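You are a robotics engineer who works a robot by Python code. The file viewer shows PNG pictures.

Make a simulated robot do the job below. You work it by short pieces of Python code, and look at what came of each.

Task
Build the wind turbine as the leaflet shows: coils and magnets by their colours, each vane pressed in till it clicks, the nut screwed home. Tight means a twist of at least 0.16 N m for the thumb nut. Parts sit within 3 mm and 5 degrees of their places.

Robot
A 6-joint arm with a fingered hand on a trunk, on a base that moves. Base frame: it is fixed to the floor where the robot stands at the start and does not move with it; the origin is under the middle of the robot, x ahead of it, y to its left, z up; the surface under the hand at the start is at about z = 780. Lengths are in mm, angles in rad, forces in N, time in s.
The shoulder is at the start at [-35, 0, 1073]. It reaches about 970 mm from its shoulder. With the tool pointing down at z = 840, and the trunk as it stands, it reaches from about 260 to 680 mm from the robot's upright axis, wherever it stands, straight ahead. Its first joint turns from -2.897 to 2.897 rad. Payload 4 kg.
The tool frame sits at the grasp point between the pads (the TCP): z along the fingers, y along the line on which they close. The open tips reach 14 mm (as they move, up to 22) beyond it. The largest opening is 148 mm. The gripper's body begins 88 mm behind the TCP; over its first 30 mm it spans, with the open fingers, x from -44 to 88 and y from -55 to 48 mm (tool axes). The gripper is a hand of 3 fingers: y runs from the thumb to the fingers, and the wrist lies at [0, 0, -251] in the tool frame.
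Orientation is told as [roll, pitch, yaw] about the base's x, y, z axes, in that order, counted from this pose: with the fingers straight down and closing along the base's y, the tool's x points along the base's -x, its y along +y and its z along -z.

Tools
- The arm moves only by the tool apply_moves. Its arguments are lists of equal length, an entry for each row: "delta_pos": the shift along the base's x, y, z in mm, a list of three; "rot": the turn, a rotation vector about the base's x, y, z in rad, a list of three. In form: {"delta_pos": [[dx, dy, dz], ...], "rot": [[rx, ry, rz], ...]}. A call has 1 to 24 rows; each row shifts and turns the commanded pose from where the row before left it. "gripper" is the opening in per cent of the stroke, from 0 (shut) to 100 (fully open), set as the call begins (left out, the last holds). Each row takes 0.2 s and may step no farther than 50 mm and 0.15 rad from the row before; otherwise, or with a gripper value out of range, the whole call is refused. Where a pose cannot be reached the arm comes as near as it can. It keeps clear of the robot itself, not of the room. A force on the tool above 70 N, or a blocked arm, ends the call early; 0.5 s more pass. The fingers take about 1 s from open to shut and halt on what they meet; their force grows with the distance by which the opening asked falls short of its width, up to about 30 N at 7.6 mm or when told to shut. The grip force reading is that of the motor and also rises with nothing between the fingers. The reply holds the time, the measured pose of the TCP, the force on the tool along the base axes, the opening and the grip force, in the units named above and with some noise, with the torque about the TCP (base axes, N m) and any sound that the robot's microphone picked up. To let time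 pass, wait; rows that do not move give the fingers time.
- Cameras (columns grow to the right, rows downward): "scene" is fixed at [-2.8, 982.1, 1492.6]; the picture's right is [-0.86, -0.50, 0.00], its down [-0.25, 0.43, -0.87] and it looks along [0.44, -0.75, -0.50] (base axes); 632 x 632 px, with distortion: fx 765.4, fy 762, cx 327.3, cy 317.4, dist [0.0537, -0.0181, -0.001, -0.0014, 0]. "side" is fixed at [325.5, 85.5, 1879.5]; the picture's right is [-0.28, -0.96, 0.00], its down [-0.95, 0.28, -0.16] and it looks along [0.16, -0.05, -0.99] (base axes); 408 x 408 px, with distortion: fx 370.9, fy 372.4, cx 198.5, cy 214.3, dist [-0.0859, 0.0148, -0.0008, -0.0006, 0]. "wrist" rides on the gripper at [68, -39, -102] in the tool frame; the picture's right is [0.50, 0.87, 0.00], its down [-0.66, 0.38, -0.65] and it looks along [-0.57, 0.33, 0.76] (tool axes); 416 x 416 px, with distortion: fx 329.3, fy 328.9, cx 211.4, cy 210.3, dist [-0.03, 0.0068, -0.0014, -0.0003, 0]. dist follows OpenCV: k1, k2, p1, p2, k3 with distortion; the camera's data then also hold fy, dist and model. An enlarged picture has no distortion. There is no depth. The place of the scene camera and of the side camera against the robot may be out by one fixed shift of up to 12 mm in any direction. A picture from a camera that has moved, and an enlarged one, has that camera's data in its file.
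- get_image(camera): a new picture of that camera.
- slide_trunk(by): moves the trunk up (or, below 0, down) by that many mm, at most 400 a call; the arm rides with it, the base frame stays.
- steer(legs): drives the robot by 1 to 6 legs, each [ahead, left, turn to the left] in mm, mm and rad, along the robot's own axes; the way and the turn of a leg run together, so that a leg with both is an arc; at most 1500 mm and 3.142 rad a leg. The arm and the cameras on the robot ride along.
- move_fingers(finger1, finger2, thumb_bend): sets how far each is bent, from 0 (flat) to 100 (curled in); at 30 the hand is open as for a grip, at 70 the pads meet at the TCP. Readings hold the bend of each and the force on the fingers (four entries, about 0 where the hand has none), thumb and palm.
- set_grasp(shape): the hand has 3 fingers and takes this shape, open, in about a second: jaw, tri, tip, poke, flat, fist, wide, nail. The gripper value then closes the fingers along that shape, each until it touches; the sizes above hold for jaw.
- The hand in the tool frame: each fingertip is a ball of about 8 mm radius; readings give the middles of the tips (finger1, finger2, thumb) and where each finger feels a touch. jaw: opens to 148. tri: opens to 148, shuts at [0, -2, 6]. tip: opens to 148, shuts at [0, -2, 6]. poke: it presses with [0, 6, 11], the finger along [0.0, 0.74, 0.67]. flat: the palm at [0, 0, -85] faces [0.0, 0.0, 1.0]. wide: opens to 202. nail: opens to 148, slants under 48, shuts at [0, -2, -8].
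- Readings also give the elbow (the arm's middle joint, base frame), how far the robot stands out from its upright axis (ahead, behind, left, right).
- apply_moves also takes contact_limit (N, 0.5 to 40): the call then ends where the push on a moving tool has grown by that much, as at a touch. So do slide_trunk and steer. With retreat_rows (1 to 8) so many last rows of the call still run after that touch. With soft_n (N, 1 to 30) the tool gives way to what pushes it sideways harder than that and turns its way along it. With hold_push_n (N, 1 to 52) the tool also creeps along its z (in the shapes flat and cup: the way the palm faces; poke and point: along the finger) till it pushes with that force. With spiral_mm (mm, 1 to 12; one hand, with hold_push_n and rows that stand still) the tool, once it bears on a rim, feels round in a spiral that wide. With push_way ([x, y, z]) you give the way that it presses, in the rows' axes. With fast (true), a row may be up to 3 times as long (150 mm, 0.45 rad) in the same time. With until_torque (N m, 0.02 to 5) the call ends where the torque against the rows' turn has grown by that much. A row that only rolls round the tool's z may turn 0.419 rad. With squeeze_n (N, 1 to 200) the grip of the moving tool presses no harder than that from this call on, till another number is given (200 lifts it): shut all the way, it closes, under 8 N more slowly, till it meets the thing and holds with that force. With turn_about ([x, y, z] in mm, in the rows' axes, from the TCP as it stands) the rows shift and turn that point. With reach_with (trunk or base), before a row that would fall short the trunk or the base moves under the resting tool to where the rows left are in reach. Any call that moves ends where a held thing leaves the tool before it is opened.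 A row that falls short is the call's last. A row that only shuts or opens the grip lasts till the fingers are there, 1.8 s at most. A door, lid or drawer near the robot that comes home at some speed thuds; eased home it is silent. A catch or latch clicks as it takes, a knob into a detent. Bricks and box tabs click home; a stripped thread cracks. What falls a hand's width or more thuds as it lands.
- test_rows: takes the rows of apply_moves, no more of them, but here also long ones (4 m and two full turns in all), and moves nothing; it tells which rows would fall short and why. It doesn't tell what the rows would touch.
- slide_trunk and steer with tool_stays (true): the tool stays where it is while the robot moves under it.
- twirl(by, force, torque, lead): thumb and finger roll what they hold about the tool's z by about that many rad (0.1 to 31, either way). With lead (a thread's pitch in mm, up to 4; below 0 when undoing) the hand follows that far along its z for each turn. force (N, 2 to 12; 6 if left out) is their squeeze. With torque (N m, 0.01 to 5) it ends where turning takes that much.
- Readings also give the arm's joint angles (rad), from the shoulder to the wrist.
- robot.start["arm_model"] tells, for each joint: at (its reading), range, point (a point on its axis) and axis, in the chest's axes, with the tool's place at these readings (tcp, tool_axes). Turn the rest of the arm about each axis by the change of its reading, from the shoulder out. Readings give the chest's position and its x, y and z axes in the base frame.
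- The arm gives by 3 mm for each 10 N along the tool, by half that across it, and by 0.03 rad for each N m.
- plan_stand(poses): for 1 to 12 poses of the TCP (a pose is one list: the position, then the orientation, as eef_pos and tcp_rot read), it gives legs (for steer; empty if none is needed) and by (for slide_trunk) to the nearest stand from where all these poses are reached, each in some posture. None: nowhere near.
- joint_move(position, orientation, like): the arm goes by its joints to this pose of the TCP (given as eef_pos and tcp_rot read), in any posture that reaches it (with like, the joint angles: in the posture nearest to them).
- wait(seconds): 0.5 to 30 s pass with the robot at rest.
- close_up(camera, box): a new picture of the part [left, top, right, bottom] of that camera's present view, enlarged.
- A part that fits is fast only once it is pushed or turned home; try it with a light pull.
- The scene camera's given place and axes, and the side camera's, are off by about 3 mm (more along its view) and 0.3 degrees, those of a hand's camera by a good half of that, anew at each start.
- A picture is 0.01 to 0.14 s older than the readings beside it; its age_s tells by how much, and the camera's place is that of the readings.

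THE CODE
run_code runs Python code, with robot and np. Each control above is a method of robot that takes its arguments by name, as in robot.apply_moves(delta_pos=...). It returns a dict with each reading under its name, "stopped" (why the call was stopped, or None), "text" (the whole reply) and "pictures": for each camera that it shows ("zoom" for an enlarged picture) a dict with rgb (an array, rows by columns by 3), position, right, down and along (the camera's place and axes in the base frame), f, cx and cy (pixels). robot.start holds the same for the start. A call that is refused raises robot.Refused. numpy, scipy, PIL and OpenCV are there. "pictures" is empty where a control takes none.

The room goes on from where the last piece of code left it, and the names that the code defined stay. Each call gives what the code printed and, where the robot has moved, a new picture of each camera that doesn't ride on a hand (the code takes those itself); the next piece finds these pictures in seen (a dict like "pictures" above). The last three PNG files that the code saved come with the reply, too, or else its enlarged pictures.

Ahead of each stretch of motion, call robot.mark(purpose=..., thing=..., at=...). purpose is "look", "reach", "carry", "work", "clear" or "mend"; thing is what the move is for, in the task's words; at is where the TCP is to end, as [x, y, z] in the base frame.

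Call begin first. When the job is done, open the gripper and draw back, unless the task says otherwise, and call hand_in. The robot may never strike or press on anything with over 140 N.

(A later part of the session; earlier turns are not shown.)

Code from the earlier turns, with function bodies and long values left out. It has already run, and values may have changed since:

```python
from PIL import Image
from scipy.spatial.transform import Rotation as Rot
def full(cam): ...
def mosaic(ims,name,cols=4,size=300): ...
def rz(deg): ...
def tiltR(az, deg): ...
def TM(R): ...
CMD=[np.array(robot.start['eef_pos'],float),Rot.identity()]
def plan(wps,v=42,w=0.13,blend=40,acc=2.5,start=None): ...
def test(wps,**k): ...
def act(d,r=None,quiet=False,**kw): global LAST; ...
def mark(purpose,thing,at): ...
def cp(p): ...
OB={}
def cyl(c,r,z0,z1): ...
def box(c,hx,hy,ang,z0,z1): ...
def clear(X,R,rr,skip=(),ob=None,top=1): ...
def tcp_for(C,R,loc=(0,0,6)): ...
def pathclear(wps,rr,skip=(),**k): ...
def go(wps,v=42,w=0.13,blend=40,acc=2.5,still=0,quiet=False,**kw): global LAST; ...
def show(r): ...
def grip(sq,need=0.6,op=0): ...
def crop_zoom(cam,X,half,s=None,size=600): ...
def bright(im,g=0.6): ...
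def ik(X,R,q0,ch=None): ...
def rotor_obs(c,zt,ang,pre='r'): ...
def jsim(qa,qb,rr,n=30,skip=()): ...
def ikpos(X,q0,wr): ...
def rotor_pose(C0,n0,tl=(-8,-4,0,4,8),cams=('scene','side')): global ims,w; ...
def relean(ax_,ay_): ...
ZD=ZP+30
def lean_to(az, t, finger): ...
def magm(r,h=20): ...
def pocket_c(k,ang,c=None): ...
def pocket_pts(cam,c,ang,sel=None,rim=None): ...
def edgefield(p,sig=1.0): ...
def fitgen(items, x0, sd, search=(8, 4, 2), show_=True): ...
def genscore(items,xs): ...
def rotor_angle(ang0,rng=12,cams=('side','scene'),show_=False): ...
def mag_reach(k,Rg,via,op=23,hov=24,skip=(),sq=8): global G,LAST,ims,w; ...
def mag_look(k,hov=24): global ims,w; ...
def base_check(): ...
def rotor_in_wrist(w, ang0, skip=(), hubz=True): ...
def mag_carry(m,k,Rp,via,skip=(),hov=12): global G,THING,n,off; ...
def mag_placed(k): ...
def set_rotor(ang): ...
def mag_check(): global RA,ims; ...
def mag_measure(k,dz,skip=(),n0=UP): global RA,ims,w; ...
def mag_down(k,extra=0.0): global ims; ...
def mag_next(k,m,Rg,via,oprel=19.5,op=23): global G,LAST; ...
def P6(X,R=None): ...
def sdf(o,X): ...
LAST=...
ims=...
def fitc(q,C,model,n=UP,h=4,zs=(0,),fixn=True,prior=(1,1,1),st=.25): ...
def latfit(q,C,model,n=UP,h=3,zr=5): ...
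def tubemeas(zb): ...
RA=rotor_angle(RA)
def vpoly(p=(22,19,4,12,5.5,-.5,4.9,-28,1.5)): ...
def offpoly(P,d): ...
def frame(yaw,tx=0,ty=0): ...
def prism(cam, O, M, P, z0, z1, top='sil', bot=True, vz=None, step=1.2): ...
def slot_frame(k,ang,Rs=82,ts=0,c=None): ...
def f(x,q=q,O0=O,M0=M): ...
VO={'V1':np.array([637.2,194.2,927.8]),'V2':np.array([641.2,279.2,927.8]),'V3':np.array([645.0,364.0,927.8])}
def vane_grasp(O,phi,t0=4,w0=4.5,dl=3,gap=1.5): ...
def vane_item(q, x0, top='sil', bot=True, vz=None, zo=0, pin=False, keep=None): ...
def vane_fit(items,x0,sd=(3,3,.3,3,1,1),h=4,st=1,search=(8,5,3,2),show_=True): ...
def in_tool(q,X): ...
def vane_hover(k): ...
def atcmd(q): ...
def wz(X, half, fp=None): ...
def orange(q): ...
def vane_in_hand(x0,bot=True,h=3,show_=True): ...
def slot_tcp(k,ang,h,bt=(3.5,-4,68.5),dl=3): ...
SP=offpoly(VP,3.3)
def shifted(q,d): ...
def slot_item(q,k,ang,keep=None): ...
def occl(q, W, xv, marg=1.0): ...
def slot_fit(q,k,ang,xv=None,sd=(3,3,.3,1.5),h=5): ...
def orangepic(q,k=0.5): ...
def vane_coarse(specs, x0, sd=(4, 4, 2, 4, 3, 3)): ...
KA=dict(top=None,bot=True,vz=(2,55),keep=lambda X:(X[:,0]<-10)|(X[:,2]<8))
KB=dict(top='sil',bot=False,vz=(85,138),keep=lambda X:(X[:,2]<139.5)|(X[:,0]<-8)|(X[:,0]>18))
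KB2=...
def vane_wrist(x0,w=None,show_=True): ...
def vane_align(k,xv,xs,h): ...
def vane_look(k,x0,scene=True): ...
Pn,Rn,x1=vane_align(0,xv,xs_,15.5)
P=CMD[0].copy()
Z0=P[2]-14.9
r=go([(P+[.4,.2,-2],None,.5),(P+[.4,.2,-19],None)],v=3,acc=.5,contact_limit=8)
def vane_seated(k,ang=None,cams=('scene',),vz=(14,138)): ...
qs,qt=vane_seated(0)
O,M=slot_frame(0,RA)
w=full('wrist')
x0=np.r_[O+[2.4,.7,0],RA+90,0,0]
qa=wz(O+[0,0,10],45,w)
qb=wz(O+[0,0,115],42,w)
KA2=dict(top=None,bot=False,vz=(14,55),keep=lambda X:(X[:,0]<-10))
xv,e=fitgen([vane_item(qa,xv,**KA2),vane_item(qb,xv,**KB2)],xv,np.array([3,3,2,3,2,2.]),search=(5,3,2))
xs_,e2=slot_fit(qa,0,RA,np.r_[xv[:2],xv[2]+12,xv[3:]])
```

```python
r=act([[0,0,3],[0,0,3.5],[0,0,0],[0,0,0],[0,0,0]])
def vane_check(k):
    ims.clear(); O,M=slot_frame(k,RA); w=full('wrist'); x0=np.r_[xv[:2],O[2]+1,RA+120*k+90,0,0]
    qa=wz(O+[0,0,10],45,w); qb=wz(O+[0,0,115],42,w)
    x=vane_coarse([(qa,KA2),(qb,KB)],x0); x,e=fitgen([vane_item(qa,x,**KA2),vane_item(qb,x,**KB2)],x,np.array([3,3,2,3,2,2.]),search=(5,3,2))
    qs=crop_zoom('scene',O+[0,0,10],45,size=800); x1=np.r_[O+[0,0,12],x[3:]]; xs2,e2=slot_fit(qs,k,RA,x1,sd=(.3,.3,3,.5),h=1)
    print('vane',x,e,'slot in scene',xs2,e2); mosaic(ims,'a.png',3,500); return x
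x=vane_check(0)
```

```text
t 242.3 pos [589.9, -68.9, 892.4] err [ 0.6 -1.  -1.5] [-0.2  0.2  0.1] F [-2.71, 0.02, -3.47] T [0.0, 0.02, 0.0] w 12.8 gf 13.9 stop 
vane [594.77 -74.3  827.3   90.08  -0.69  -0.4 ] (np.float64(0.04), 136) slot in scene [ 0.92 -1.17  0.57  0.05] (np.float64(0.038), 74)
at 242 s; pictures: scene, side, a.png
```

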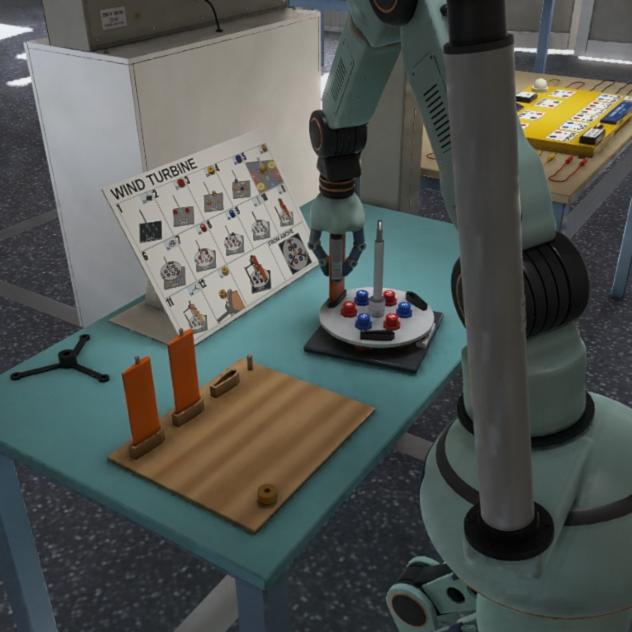

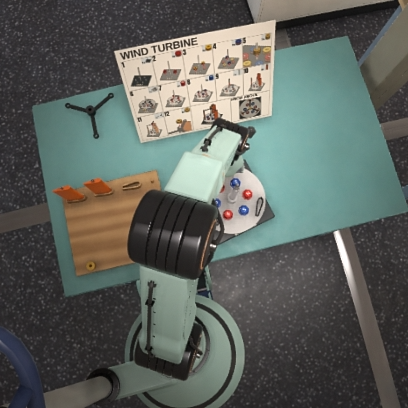

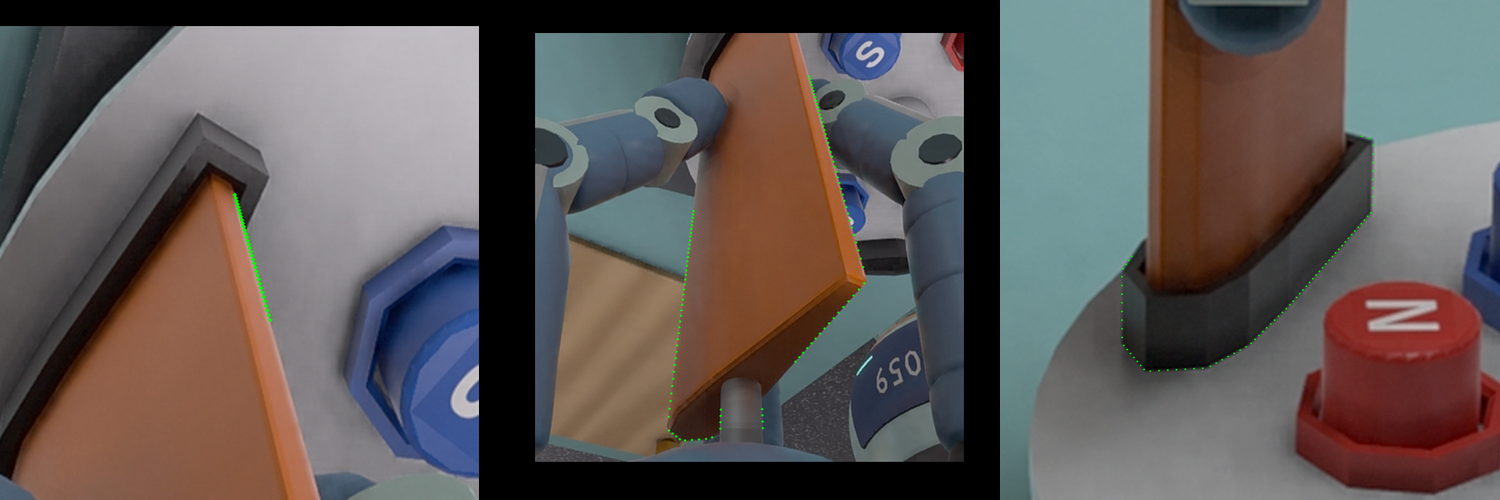

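```python
VPL=[0]
def set_vanes():
    for k in VPL:
        O,M=slot_frame(k,RA); OB[f'W{k}']=box((O-3*M[:,0])[:2],5.5,25,RA+120*k,ZD,ZD+140); OB[f'W{k}p']=cyl(O,3,ZD+140,ZD+152.3)
set_vanes()
G,RG=vane_grasp(VO['V2'],-92.6,dl=1.5); G=G+[-.6,2.3,-.3]; H=G+[0,0,108]
P=CMD[0].copy()
wps=[(np.array([P[0],P[1],1025.]),None,22),(np.array([612,40,1035.]),rz(-220),40),(np.array([636,200,1010.]),rz(-125),40),(H,RG)]
pathclear(wps,36,skip=('W0p',)); pathclear(wps,36); print(clear(G,RG,36,top=4))
if test(wps+[(G,None)]):
    mark('clear','vane',wps[0][0])
    act([[0,0,-2.5],[0,0,0]],gripper=30,quiet=True); print(LAST['gripper_width'],LAST['finger forces'],LAST['time_s'])
    mark('reach','vane',G)
    r=go(wps,gripper=38,w=.145)
    pt=vane_hover('V2')
```

```text
clearance (6.7, 'W0', 'tip1', 0)
clearance (4.5, 'W0p', 'palm', 0)
[(0.9, 'V2p', 'palm'), (7.0, 'V2', 'tip1'), (15.5, 'V3', 'f1'), (29.1, 'V3p', 'cam')]
33 rows: every row is in reach
40.4 [0.0, 0.0, 0.0, 0.0, 0.1, 0.1] 243.2
t 249.5 pos [645.8, 276.6, 963.3] err [ 0.9 -0.7 -0.7] [0.1 0.2 0.2] F [0.0, -0.3, -0.1] T [0.0, 0.0, 0.01] w 55.4 gf 0.0 stop 
wrist [642.06 277.81 926.58 -92.27  -0.07  -0.32] (np.float64(0.033), 95) pin base in tool [ 3.44 -5.37 36.23] wanted [ 1.83 -3.75 36.2 ]
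scene [641.22 278.79 927.59 -91.97   0.27  -0.33] (np.float64(0.042), 132)
at 250 s; pictures: scene, side, a.png
```

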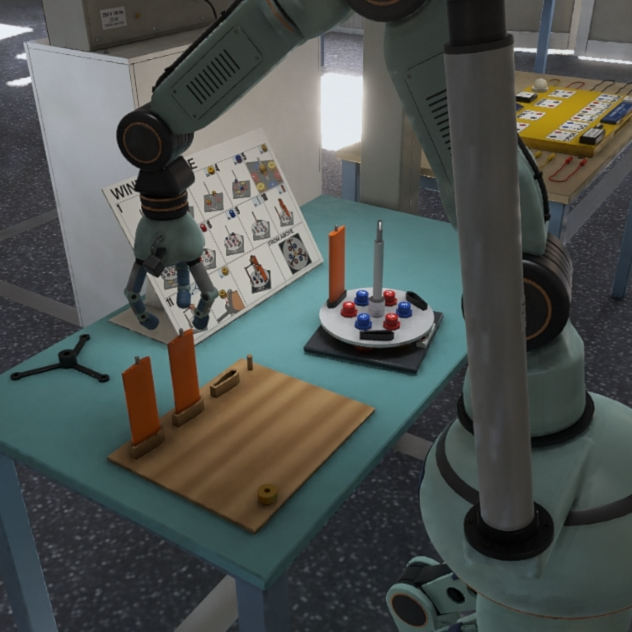

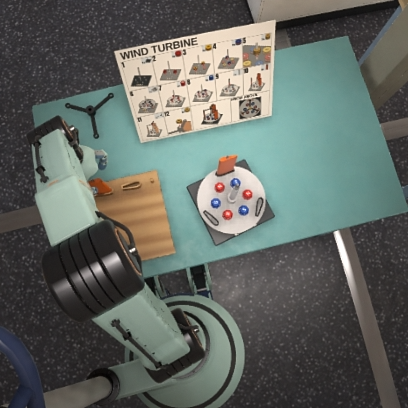

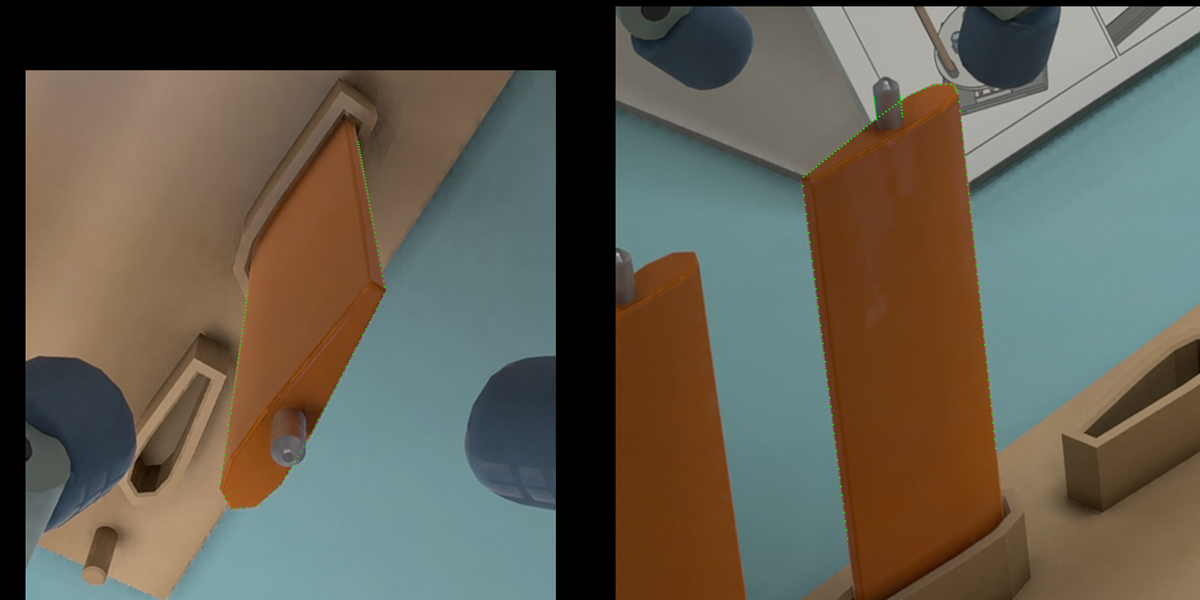

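```python
ims.clear(); RA=rotor_angle(RA); set_rotor(RA); set_vanes()
def vane_stand(k,cams=('scene','side')):
    O,M=slot_frame(k,RA); x0=np.r_[O,RA+120*k+90,0,0]; qs=[crop_zoom(c,O+[0,0,80],90 if c=='scene' else 50,size=900) for c in cams]
    x,e=vane_fit([vane_item(q,x0,bot=False,vz=(16,138),pin=c=='scene') for q,c in zip(qs,cams)],x0,sd=(1,1,2,2,1.5,1.5),h=0,search=(20,12,6,3,2))
    Mv=frame(*x[3:6]); print('vane',k,'foot off',x[:3]-O,'yaw',x[3]-x0[3],'lean',x[4:6],'pin off',x[:3]+Mv[:,2]*150-O-[0,0,150],e); return x
vane_stand(0); mosaic(ims,'b.png',2,600)
G=G+[-1,-.7,.7]
r=go([(G+[0,0,75],None,10),(G,None)],v=36)
r=grip(14); show(r)
w=cp(full('wrist')); Image.fromarray(bright(w['rgb'],.7)).resize((624,624)).save('a.png')
```

```text
rotor angle [-0.67] (np.float64(0.22), 274)
vane 0 foot off [ 0.7  -0.68 -0.27] yaw 0.5349160777653168 lean [-0.16  0.29] pin off [ 0.28  0.09 -0.27] (np.float64(0.047), 182)
t 251.1 pos [645.5, 275.8, 857.0] err [ 1.6 -0.8  0.3] [0.2 0.2 0.1] F [0.0, 0.1, 0.8] T [-0.01, 0.04, -0.01] w 55.4 gf 0.1 stop 
grip t 253.0 w 11.0 gf 13.7 [[11.1, 7.7, 6.1], [-12.5, 9.0, 4.8], [0.5, -12.6, 5.6]] [5.9, 4.0, 0.1, 0.0, 9.3, 0.1] (array([-1.1 ,  1.15]), np.float64(13.843523945181845))
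t 253.0 pos [645.4, 275.8, 857.0] err [ 1.5 -0.8  0.3] [0.2 0.2 0.1] F [-0.02, -0.12, -0.06] T [0.0, 0.02, -0.03] w 11.0 gf 13.7 stop
at 253 s; pictures: scene, side, b.png, a.png
```

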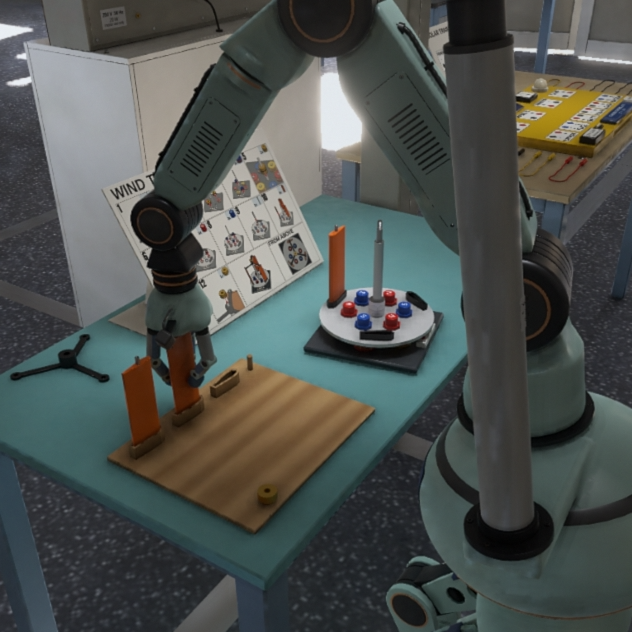

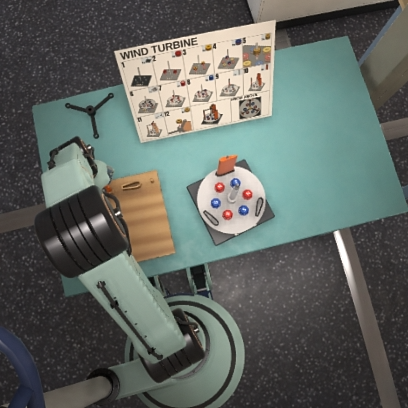

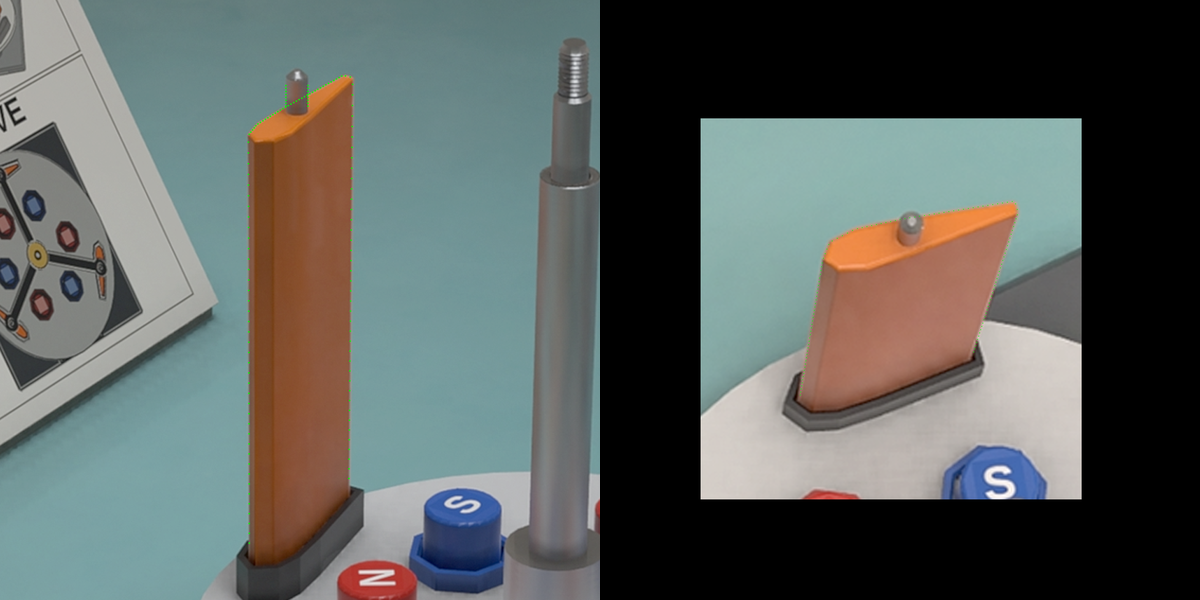

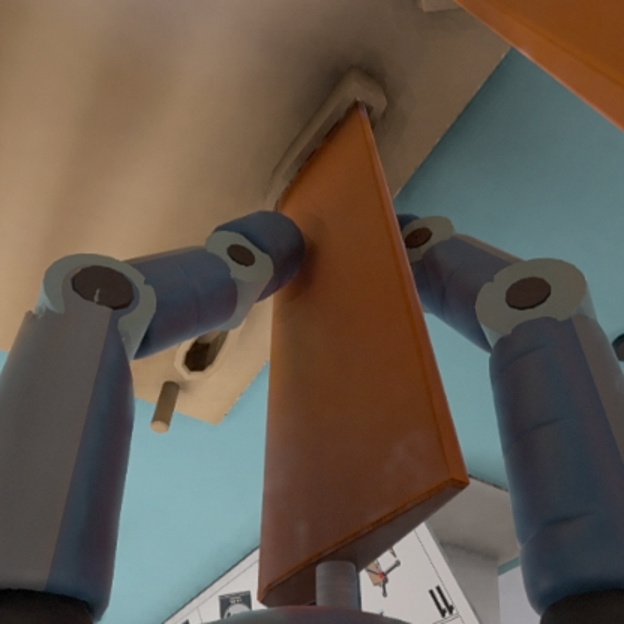

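```python
for k in('V2','V2p'): OB.pop(k,None)
def vane_pathclear(wps,skip=(),**k):
    Q,RQ=plan(wps,**k); out=[]; L=np.array([[x,-4,z] for x in(-20,0,15,33) for z in np.linspace(-70,68,15)])
    for i in range(3,len(Q)-1):
        for t in(0,.5):
            W=Q[i]+(Q[i+1]-Q[i])*t+L@TM(RQ[i]).T
            for n,o in OB.items():
                if n not in skip: out.append((round(float(sdf(o,W).min()-6),1),n,i))
    out.sort(); print('vane clearance',out[:3])
H,RH=slot_tcp(2,RA,12+14,bt=(3.5,-3,68),dl=1); print(H)
P=CMD[0].copy()
wps=[(P+[0,0,50],None,15),(np.array([560,130,1010.]),rz(-70),50),(np.array([452,-25,1040.]),rz(-42),40),(np.array([446,-125,1035.]),rz(-31),30),(H+[-3,-3,50],RH,25),(H,RH)]
pathclear(wps,12); vane_pathclear(wps,skip=('V2h','rs2')); print(clear(H-[0,0,26],RH,12,top=3),clear(H-[0,0,26],RH,36,top=3))
ok=test(wps+[(H-[0,0,28],None)])
```

```text
[ 472.37 -144.25  918.6 ]
clearance (15.0, 'V3', 'f1', 0)
vane clearance [(23.9, 'rdisc', 18), (25.8, 'm4', 18), (27.1, 'm3', 18)]
[(25.1, 'shaft', 'body'), (25.6, 'tube', 'body'), (38.6, 'm4', 'tip2')] [(25.1, 'shaft', 'body'), (25.6, 'tube', 'body'), (34.2, 'm3', 'tip1')]
19 rows: every row is in reach
at 253 s; pictures: scene, side
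```

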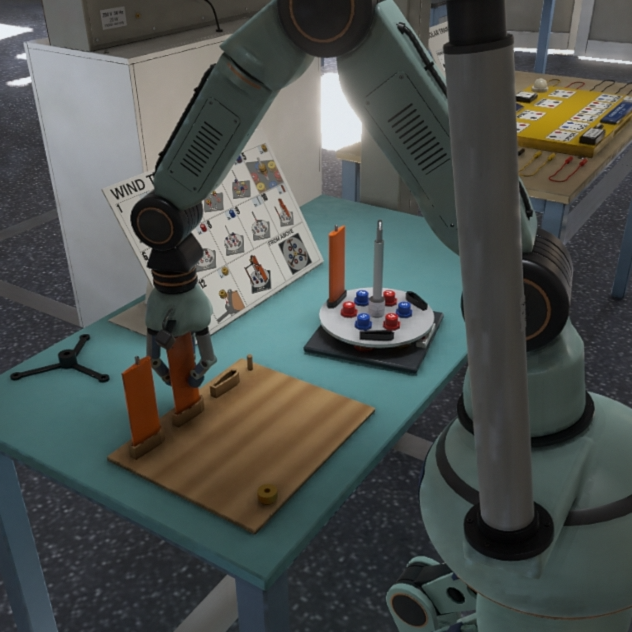

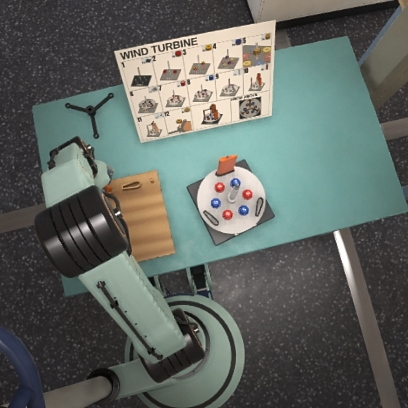

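```python
mark('carry','vane',H-[0,0,26])
r=go(wps,v=38,acc=3)
print(r['fingertips'],r['finger forces'])
O,M=slot_frame(2,RA); xv,xs_=vane_look(2,np.r_[O+[1,0,26],RA+240+90,0,0])
```

```text
t 257.6 pos [472.9, -146.6, 918.8] err [ 0.5 -2.3  0.2] [ 0.   0.3 -0.3] F [-0.5, -0.6, -0.6] T [-0.01, 0.02, 0.03] w 10.5 gf 14.7 stop 
[[7.7, 6.0, 5.3], [-10.7, 7.0, 4.1], [-0.6, -13.1, 6.8]] [10.8, 9.6, 0.0, 0.0, 19.9, 0.0]
coarse [ 467.7  -142.96  850.84  329.44   -1.3    -2.82]
vane [ 468.23 -143.04  850.94  329.52   -1.51   -2.8 ] (np.float64(0.052), 152) bottom in tool [ 4.19 -0.99 67.66] pin tip in tool [  4.    -9.43 -84.1 ]
slot in wrist [ 0.14  1.35 -0.12  0.55] (np.float64(0.004), 62) foot-slot [ 0.25  0.73 26.46] along chord/radial [-0.16 -0.76] yaw -0.3596192116796999
scene: foot-slot [-0.1   0.3  26.92] [328.37  -1.32  -3.02] (np.float64(0.018), 101)
at 258 s; pictures: scene, side, a.png
```

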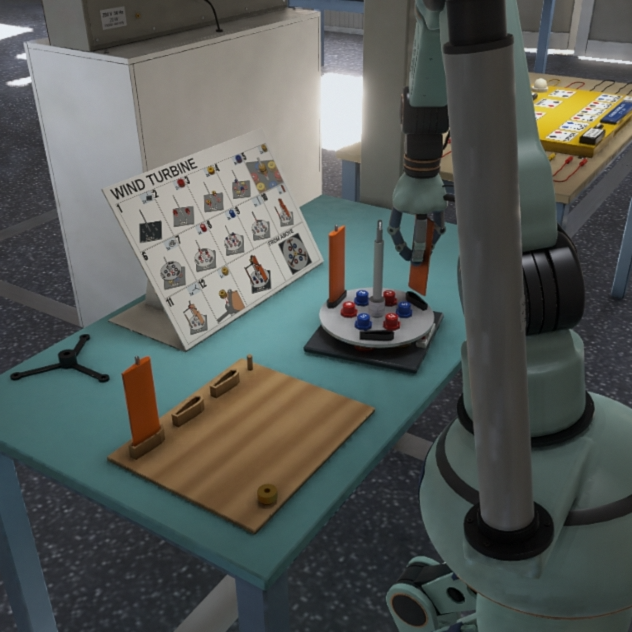

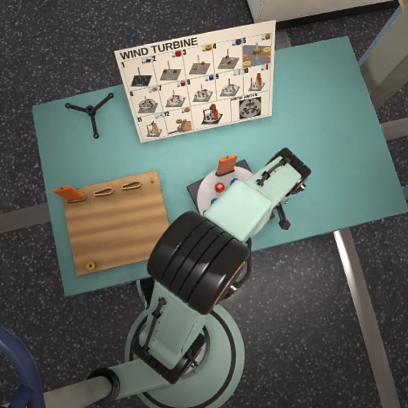

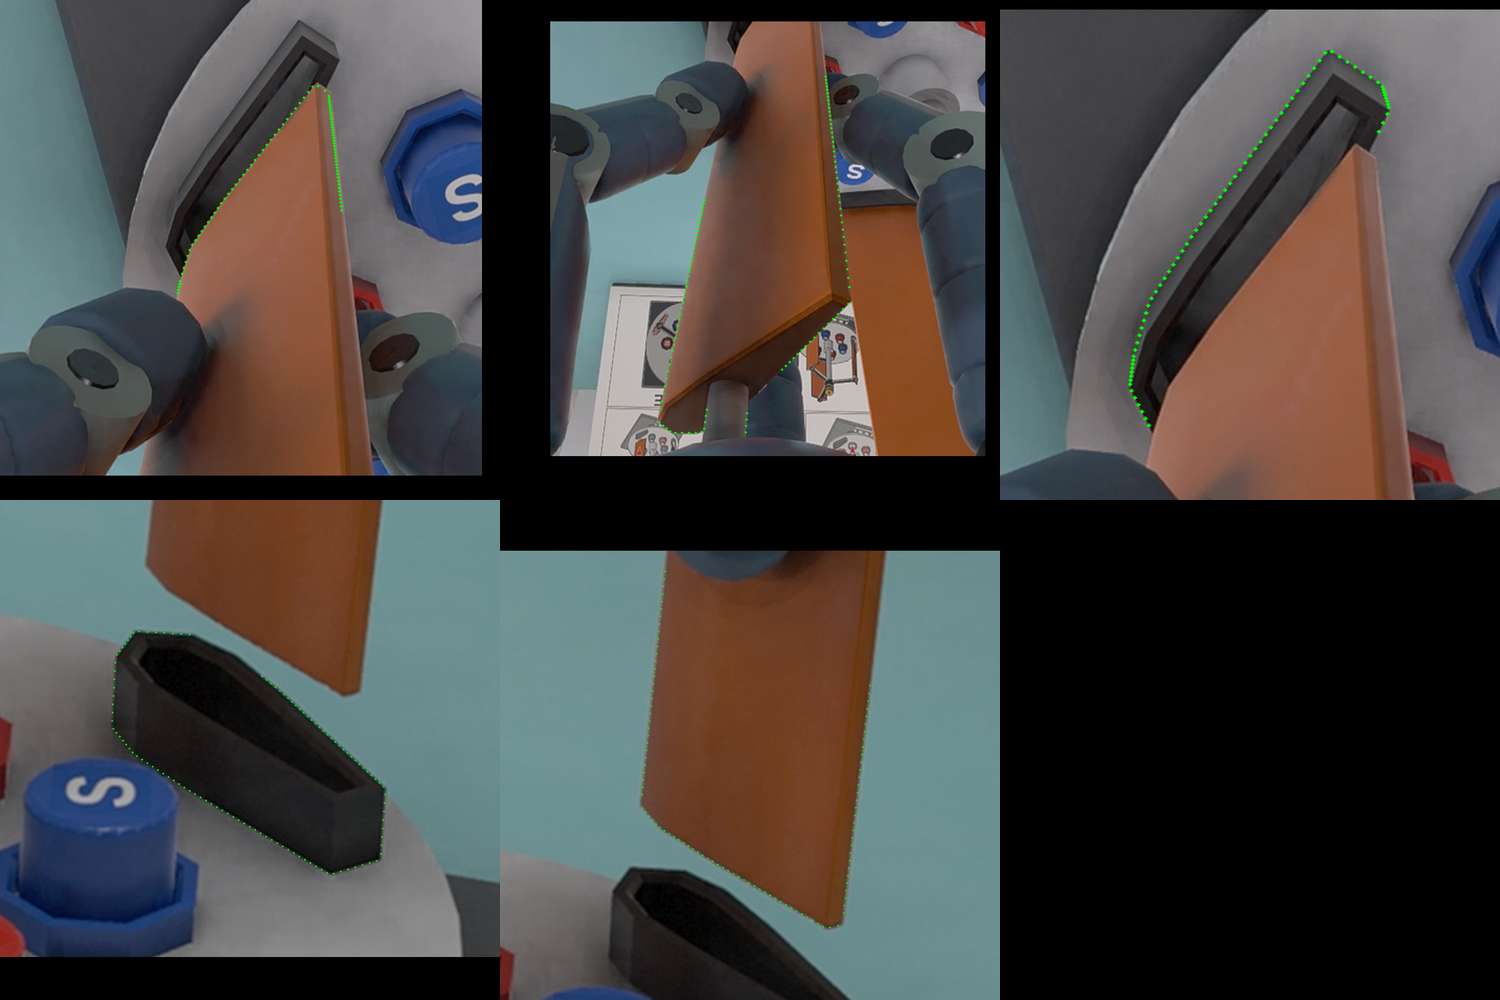

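```python
Pn,Rn,x1=vane_align(2,xv,xs_,15.5); print(Pn,Rn.as_euler('xyz',degrees=True),clear(Pn-[0,0,19],Rn,36,top=2))
if test([(Pn,Rn),(Pn-[0,0,22],None)]):
    r=go([(Pn,Rn)],v=10,w=.05)
    xv,xs_=vane_look(2,x1)
```

```text
[ 473.89 -141.64  907.48] [ -3.18  -0.07 -29.31] [(15.6, 'shaft', 'body'), (15.6, 'tube', 'body')]
4 rows: every row is in reach
t 258.8 pos [475.0, -143.1, 907.1] err [ 1.1 -1.5 -0.4] [-0.2  0.1  0.4] F [0.3, 0.8, -1.4] T [0.05, -0.03, -0.03] w 11.1 gf 14.1 stop 
coarse [ 467.02 -144.01  839.75  329.44    0.85    0.25]
vane [ 467.17 -143.86  839.75  329.27    0.61    0.26] (np.float64(0.004), 165) bottom in tool [ 4.86 -1.45 67.92] pin tip in tool [  3.59  -8.51 -83.91]
slot in wrist [ 2.9   0.93  0.07 -0.31] (np.float64(0.011), 46) foot-slot [-3.58  0.34 15.08] along chord/radial [-3.25  1.53] yaw 0.24713891978024094
scene: foot-slot [-2.85  0.79 14.85] [329.83   0.45   0.08] (np.float64(0.039), 46)
at 259 s; pictures: scene, side, a.png
```

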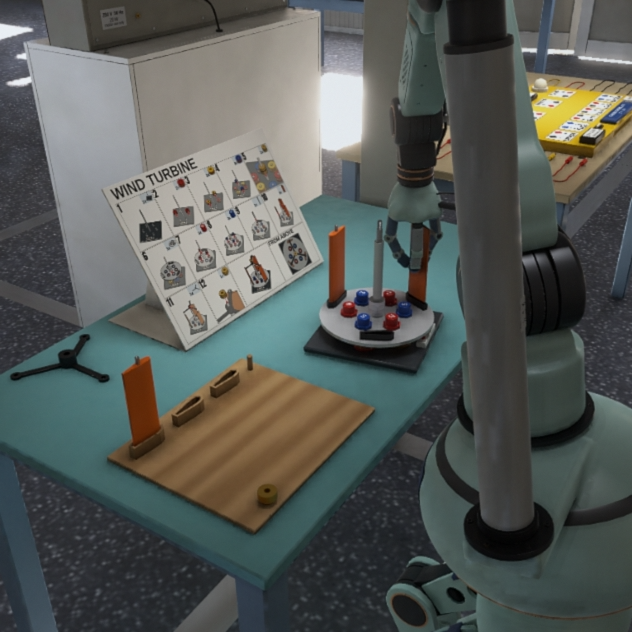

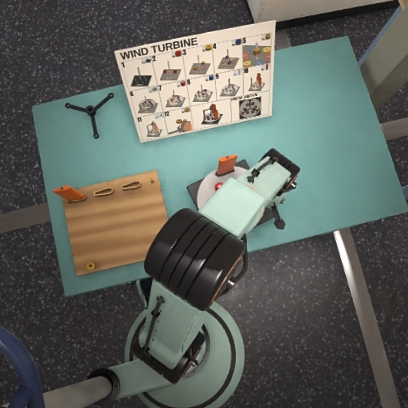

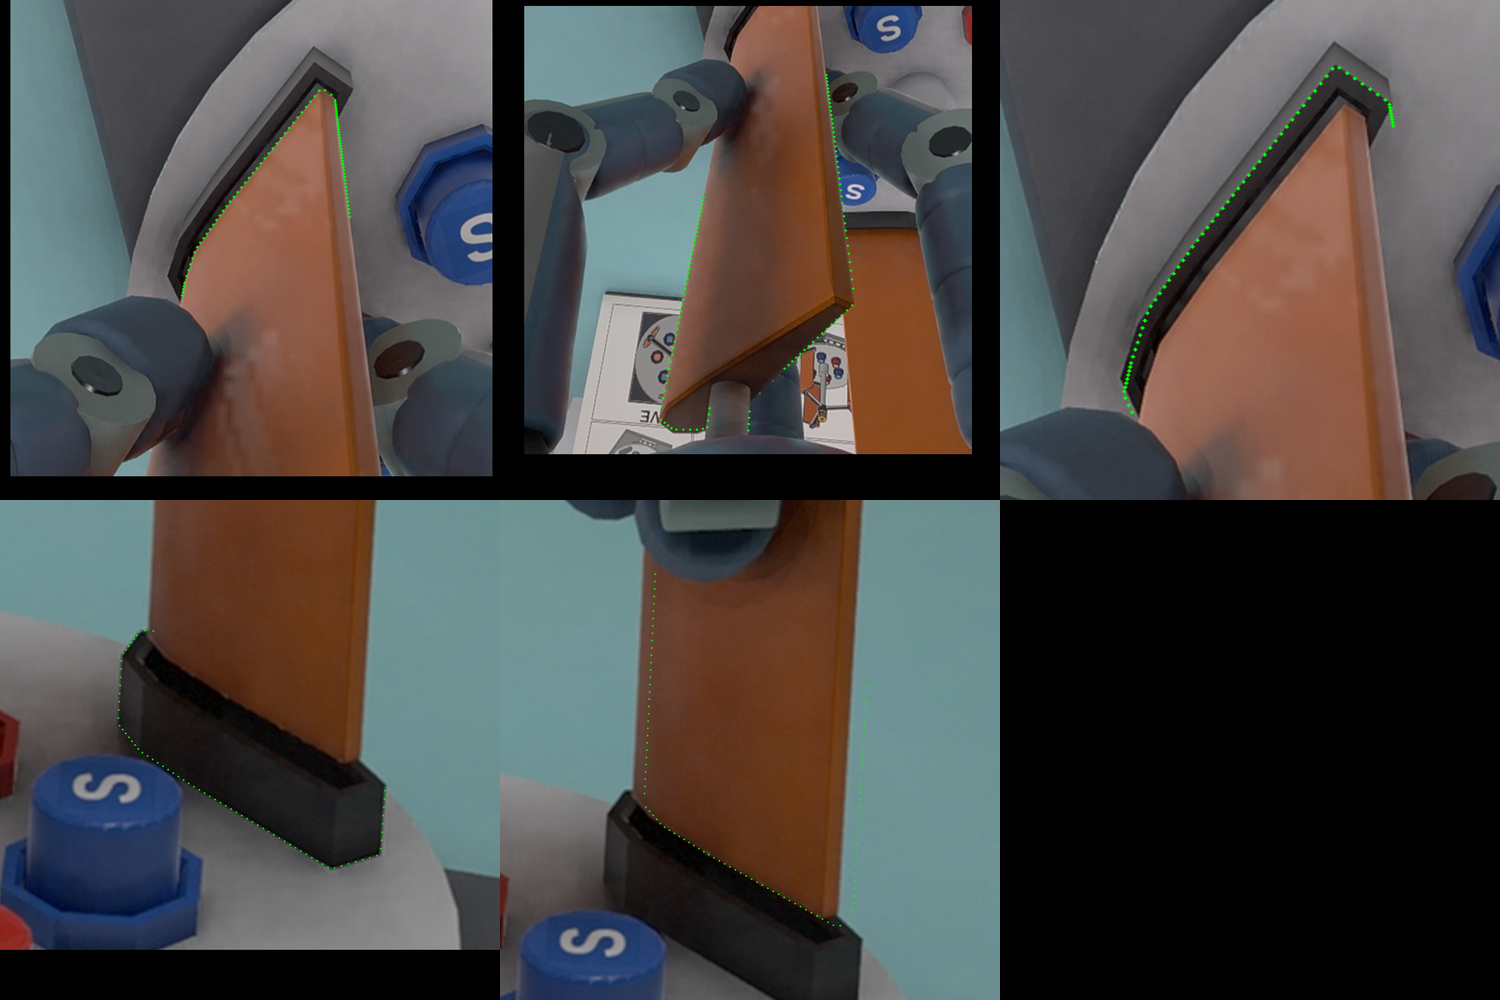

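```python
def slot_item(q,k,ang,keep=None):
    O0,M0=slot_frame(k,ang); X,T=prism(q['position'],O0,M0,SP,0,11.8,top='all' if q['cam']=='wrist' else 'sil')
    if keep: m=keep(X); X=X[m]; T=T[m]
    def f(x):
        M=frame(ang+120*k+90+x[3]); return O0+x[:3]+X@M.T,T@M.T
    return (q,f)
xv,xs_=vane_look(2,xv)
```

```text
coarse [ 466.97 -144.01  839.88  329.46    0.77    0.26]
vane [ 467.15 -143.85  839.8   329.29    0.6     0.26] (np.float64(0.012), 162) bottom in tool [ 4.88 -1.46 67.87] pin tip in tool [  3.63  -8.53 -83.96]
slot in wrist [-0.01  0.62  0.26 -0.08] (np.float64(0.06), 107) foot-slot [-0.68  0.65 14.94] along chord/radial [-0.92 -0.21] yaw 0.04236214516276959
scene: foot-slot [-0.59  0.44 15.35] [329.06   0.63  -0.06] (np.float64(0.017), 100)
at 259 s; pictures: a.png
```

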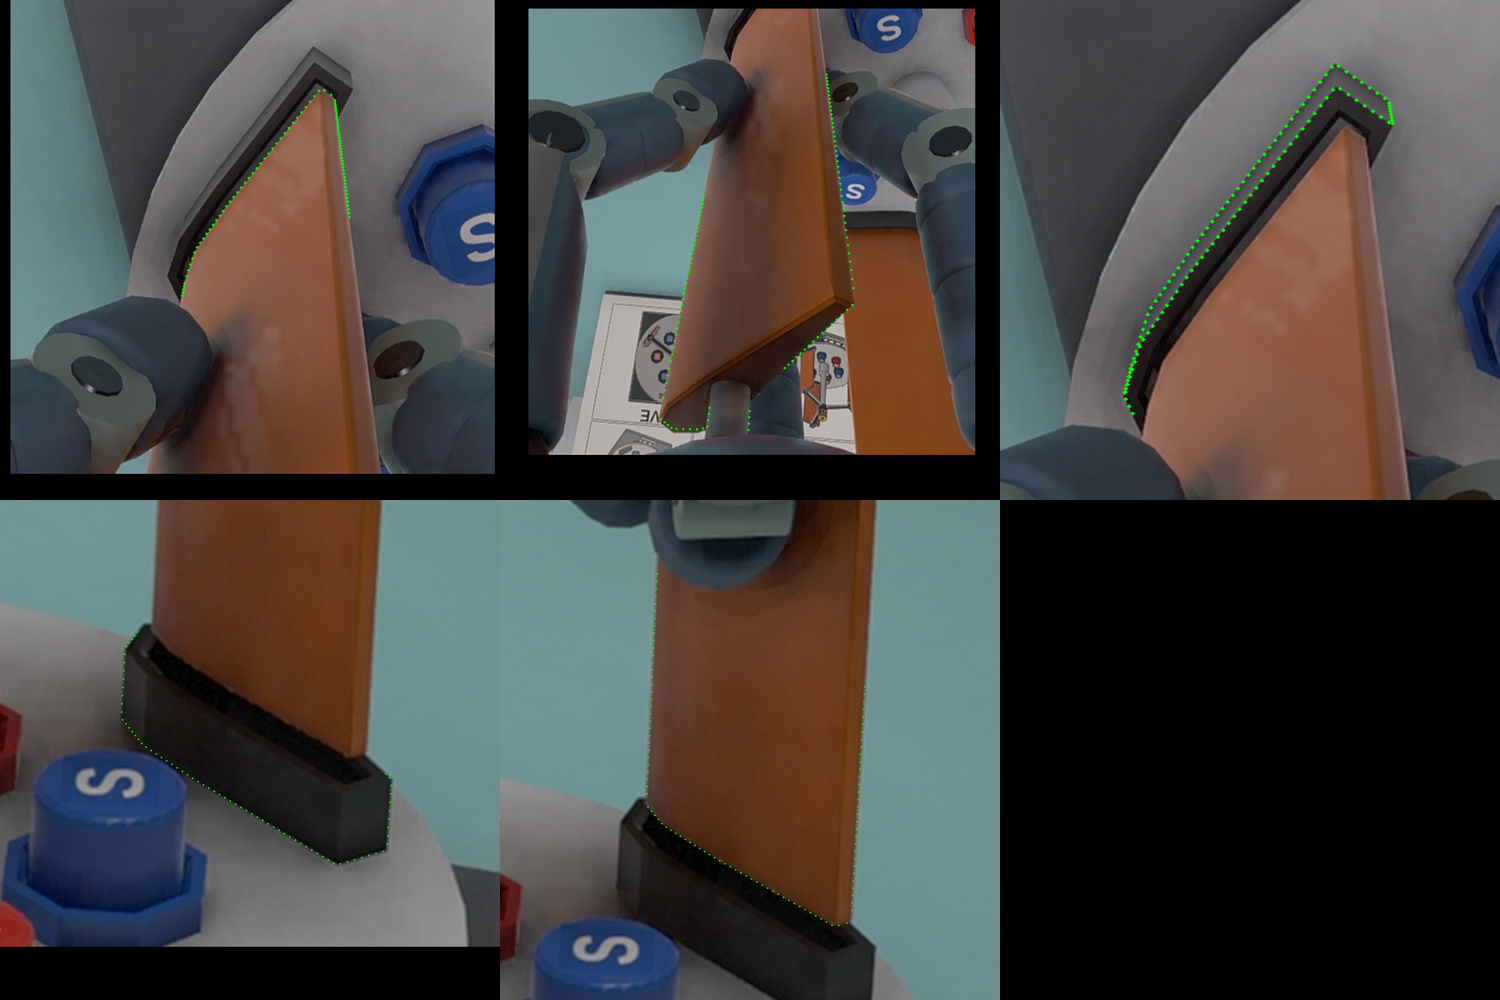

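```python
Pn,Rn,x1=vane_align(2,xv,xs_,13); Z0=Pn[2]-13
mark('work','vane',Pn-[0,0,13])
r=go([(Pn,Rn,.5),(Pn-[0,0,17],None)],v=3,acc=.5,contact_limit=9)
print('left to go',r['eef_pos'][2]-Z0,r['finger forces'],r['fingertips'],r.get('heard'))
```

```text
t 260.6 pos [474.4, -144.4, 890.5] err [ 0.5 -1.8  1.9] [-0.1 -0.1 -0. ] F [-1.1, -1.3, 4.1] T [0.01, -0.04, 0.04] w 11.6 gf 13.8 stop 
    {'heard': 'snap'}
left to go -2.1184319575252175 [9.9, 9.6, 0.0, 0.0, 21.0, 0.0] [[6.6, 5.8, 4.0], [-11.3, 6.3, 4.0], [-0.5, -14.5, 6.2]] snap
at 261 s; pictures: scene, side
```

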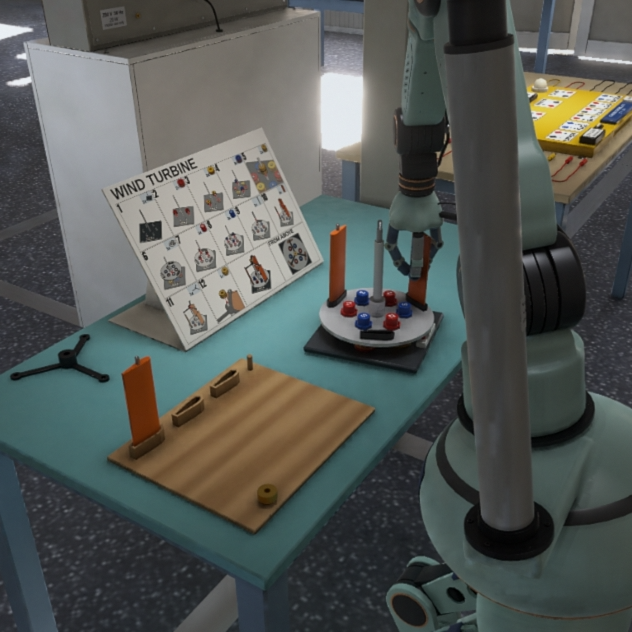

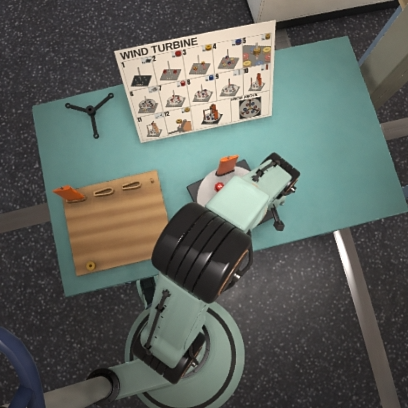

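```python
r=act([[0,0,3],[0,0,3.5],[0,0,0],[0,0,0]]); Fz=r.get('mean force',r['wrist_force'])[2]
VPL=[0,2]; set_vanes()
G,RG=vane_grasp(VO['V3'],-92.6,dl=1.5); G=G+[-1.5,1.6,.4]; H=G+[0,0,108]
P=CMD[0].copy()
wps=[(np.array([P[0],P[1],1048.]),None,25),(np.array([530,20,1050.]),rz(-48),40),(np.array([625,300,1010.]),rz(-84),40),(H,RG)]
pathclear(wps,36,skip=('W2p',)); print(clear(G,RG,36,top=3))
if Fz<-1.8 and test(wps+[(G,None)]):
    mark('clear','vane',wps[0][0])
    act([[0,0,-2.5],[0,0,0]],gripper=30,quiet=True); print(LAST['gripper_width'],LAST['finger forces'],LAST['time_s'])
    mark('reach','vane',G)
    r=go(wps,gripper=38,w=.145)
    pt=vane_hover('V3')
    ims.clear(); RA=rotor_angle(RA); set_rotor(RA); set_vanes(); vane_stand(0); vane_stand(2); mosaic(ims,'b.png',4,450)
```

```text
t 261.4 pos [475.1, -144.4, 893.4] err [ 1.2 -1.8 -1.7] [ 0.  -0.1 -0. ] F [0.85, 2.02, -3.21] T [-0.01, 0.0, -0.02] w 11.6 gf 13.3 stop 
clearance (8.2, 'W2', 'tip1', 0)
[(0.7, 'V3p', 'palm'), (6.1, 'V3', 'tip1'), (34.6, 'V3h', 'tip1')]
22 rows: every row is in reach
40.4 [0.0, 0.1, 0.1, 0.0, 0.0, 0.1] 262.3
t 266.7 pos [649.5, 360.3, 965.1] err [ 1.7 -1.1  0.4] [-0.1  0.1 -0.2] F [-1.3, 0.2, -0.1] T [-0.01, 0.01, 0.0] w 57.2 gf 0.0 stop 
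wrist [644.99 364.8  928.29 -92.21   0.49  -0.74] (np.float64(0.04), 99) pin base in tool [ 4.31 -5.47 37.43] wanted [ 2.55 -2.86 36.9 ]
scene [645.28 363.7  927.47 -91.87   0.36  -0.35] (np.float64(0.04), 138)
rotor angle [-0.46] (np.float64(0.21), 281)
vane 0 foot off [ 0.24 -1.25 -0.2 ] yaw 0.4682167626418874 lean [-0.17  0.3 ] pin off [-0.22 -0.46 -0.2 ] (np.float64(0.049), 178)
vane 2 foot off [-0.71  0.46 -0.  ] yaw -0.8802411032247051 lean [ 0.09 -0.2 ] pin off [-0.47 -0.07 -0.01] (np.float64(0.044), 205)
at 267 s; pictures: scene, side, a.png, b.png
```

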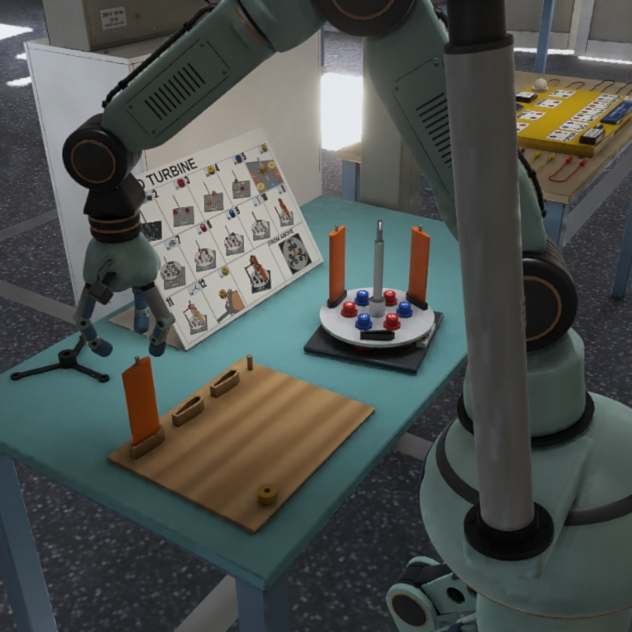

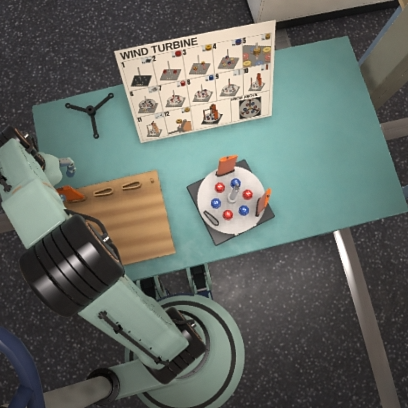

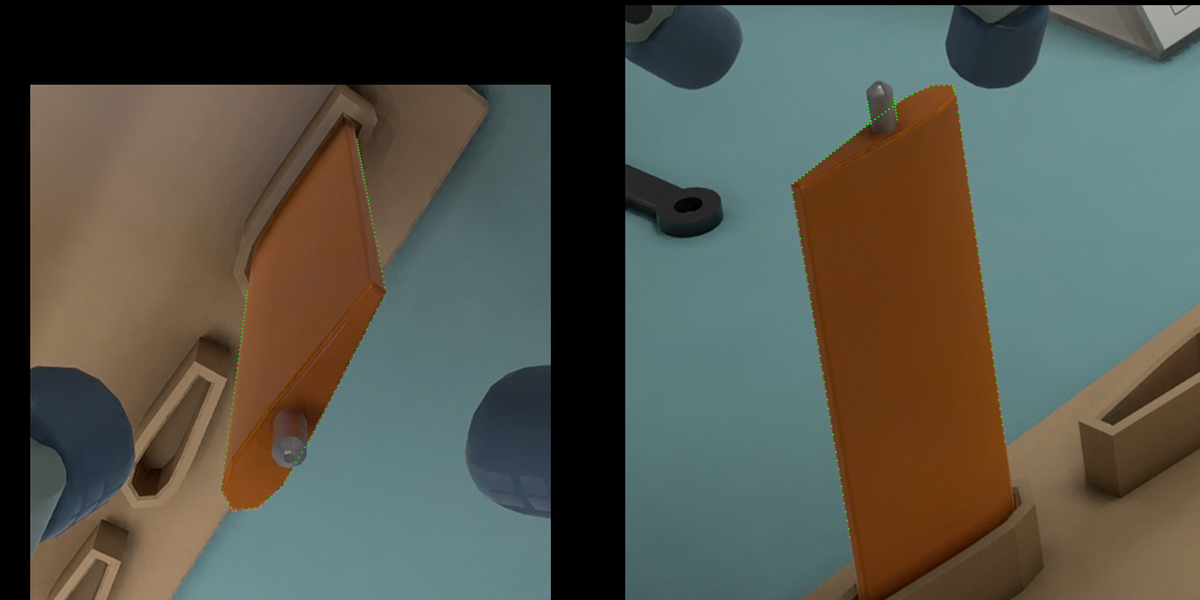

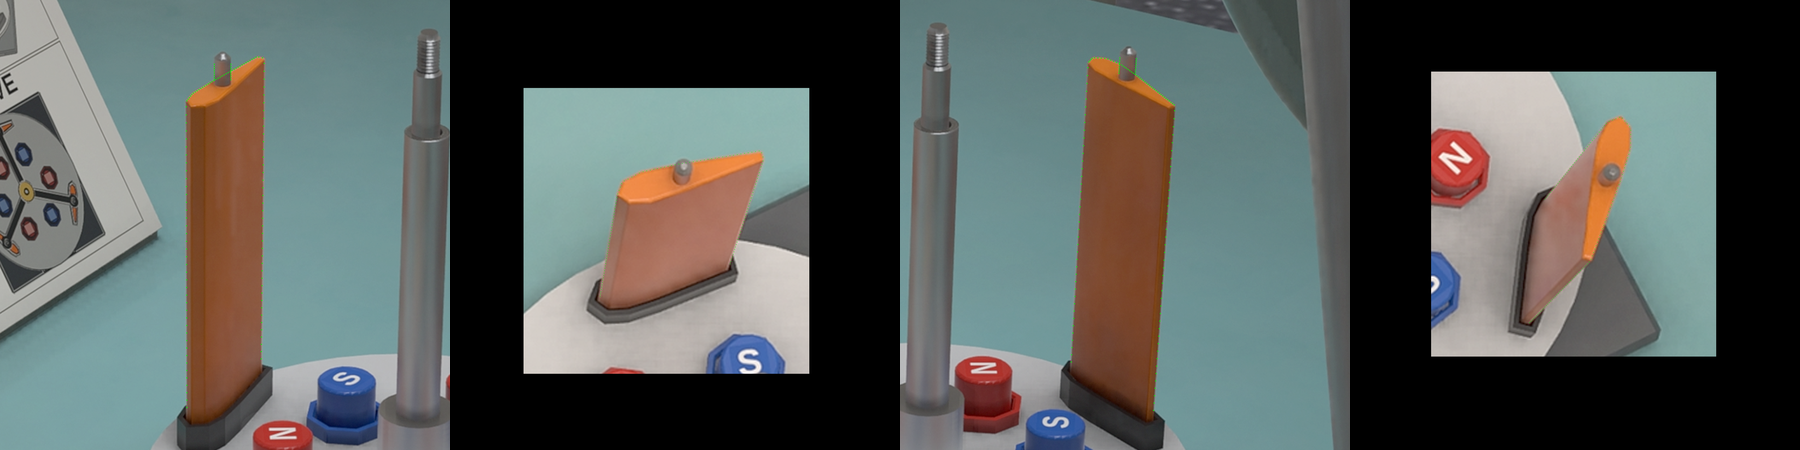

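```python
G=G+[-1,0,-.4]
r=go([(G+[0,0,75],None,10),(G,None)],v=36)
r=grip(14); show(r)
for k in('V3','V3p'): OB.pop(k,None)
O,M=slot_frame(1,RA); RH=tiltR(RA+120+180,2.5)*rz(RA+120+90+.5-360); H=tcp_for(O+[0,0,26],RH,(4.2,-1.8,67.7)); print(H)
P=CMD[0].copy()
wps=[(P+[0,0,50],None,15),(np.array([590,260,940.]),rz(-105),50),(np.array([470,70,945.]),RH,40),(H+[0,4,14],RH,12),(H,RH)]
c=pathclear(wps,12); vane_pathclear(wps,skip=('V3h','rs1')); print(clear(H-[0,0,30],RH,36,top=3))
if r['gripper_force']>8 and c>10 and test(wps+[(H-[0,0,30],None)]):
    mark('carry','vane',H-[0,0,26])
    r=go(wps,v=38,acc=3)
    print(r['fingertips'],r['finger forces'])
    xv,xs_=vane_look(1,np.r_[O+[1,1,26],RA+120+90,0,0])
```

```text
t 268.3 pos [646.6, 360.4, 856.6] err [-0.2 -1.   0.3] [ 0.1  0.1 -0.2] F [0.3, 0.0, 0.4] T [-0.01, 0.0, -0.01] w 57.2 gf 0.1 stop 
grip t 271.0 w 12.9 gf 14.3 [[5.8, 6.0, 3.8], [-6.1, 6.2, 4.1], [0.7, -15.2, 5.3]] [9.5, 10.2, 0.0, 0.1, 14.2, 0.0] (array([-0.32, -3.74]), np.float64(11.502624709548408))
t 271.0 pos [646.7, 360.5, 856.9] err [-0.1 -0.9  0.6] [ 0.1  0.1 -0.2] F [-0.05, 0.03, 0.0] T [0.0, 0.0, 0.02] w 12.9 gf 14.3 stop 
[467.97  -9.48 918.16]
clearance (20.1, 'shaft', 'body', 15)
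vane clearance [(23.5, 'rdisc', 15), (27.3, 'rdisc', 15), (27.7, 'm2', 15)]
[(18.0, 'tube', 'body'), (18.7, 'shaft', 'body'), (28.7, 'm1', 'tip1')]
16 rows: every row is in reach
t 274.8 pos [469.8, -11.2, 919.3] err [ 1.8 -1.7  1.1] [ 0.1 -0.2  0.1] F [-0.9, 0.6, 0.3] T [-0.01, 0.01, -0.03] w 12.7 gf 13.8 stop 
[[6.8, 3.5, 3.3], [-6.8, 5.0, 3.8], [-0.6, -16.1, 5.8]] [9.5, 11.0, 0.0, 0.0, 17.6, 0.0]
coarse [468.17  -1.53 851.34 208.72   0.59   0.32]
vane [467.96  -1.3  851.5  208.39   0.7    0.32] (np.float64(0.004), 186) bottom in tool [ 4.07 -4.17 66.9 ] pin tip in tool [  6.16 -10.59 -84.95]
slot in wrist [ 0.55  1.61  0.21 -0.15] (np.float64(0.064), 99) foot-slot [-1.84  0.35 26.69] along chord/radial [1.43 1.21] yaw -0.9992706445984538
scene: foot-slot [-2.45  0.58 27.01] [209.38   0.49   0.49] (np.float64(0.036), 68)
at 275 s; pictures: scene, side, a.png
```

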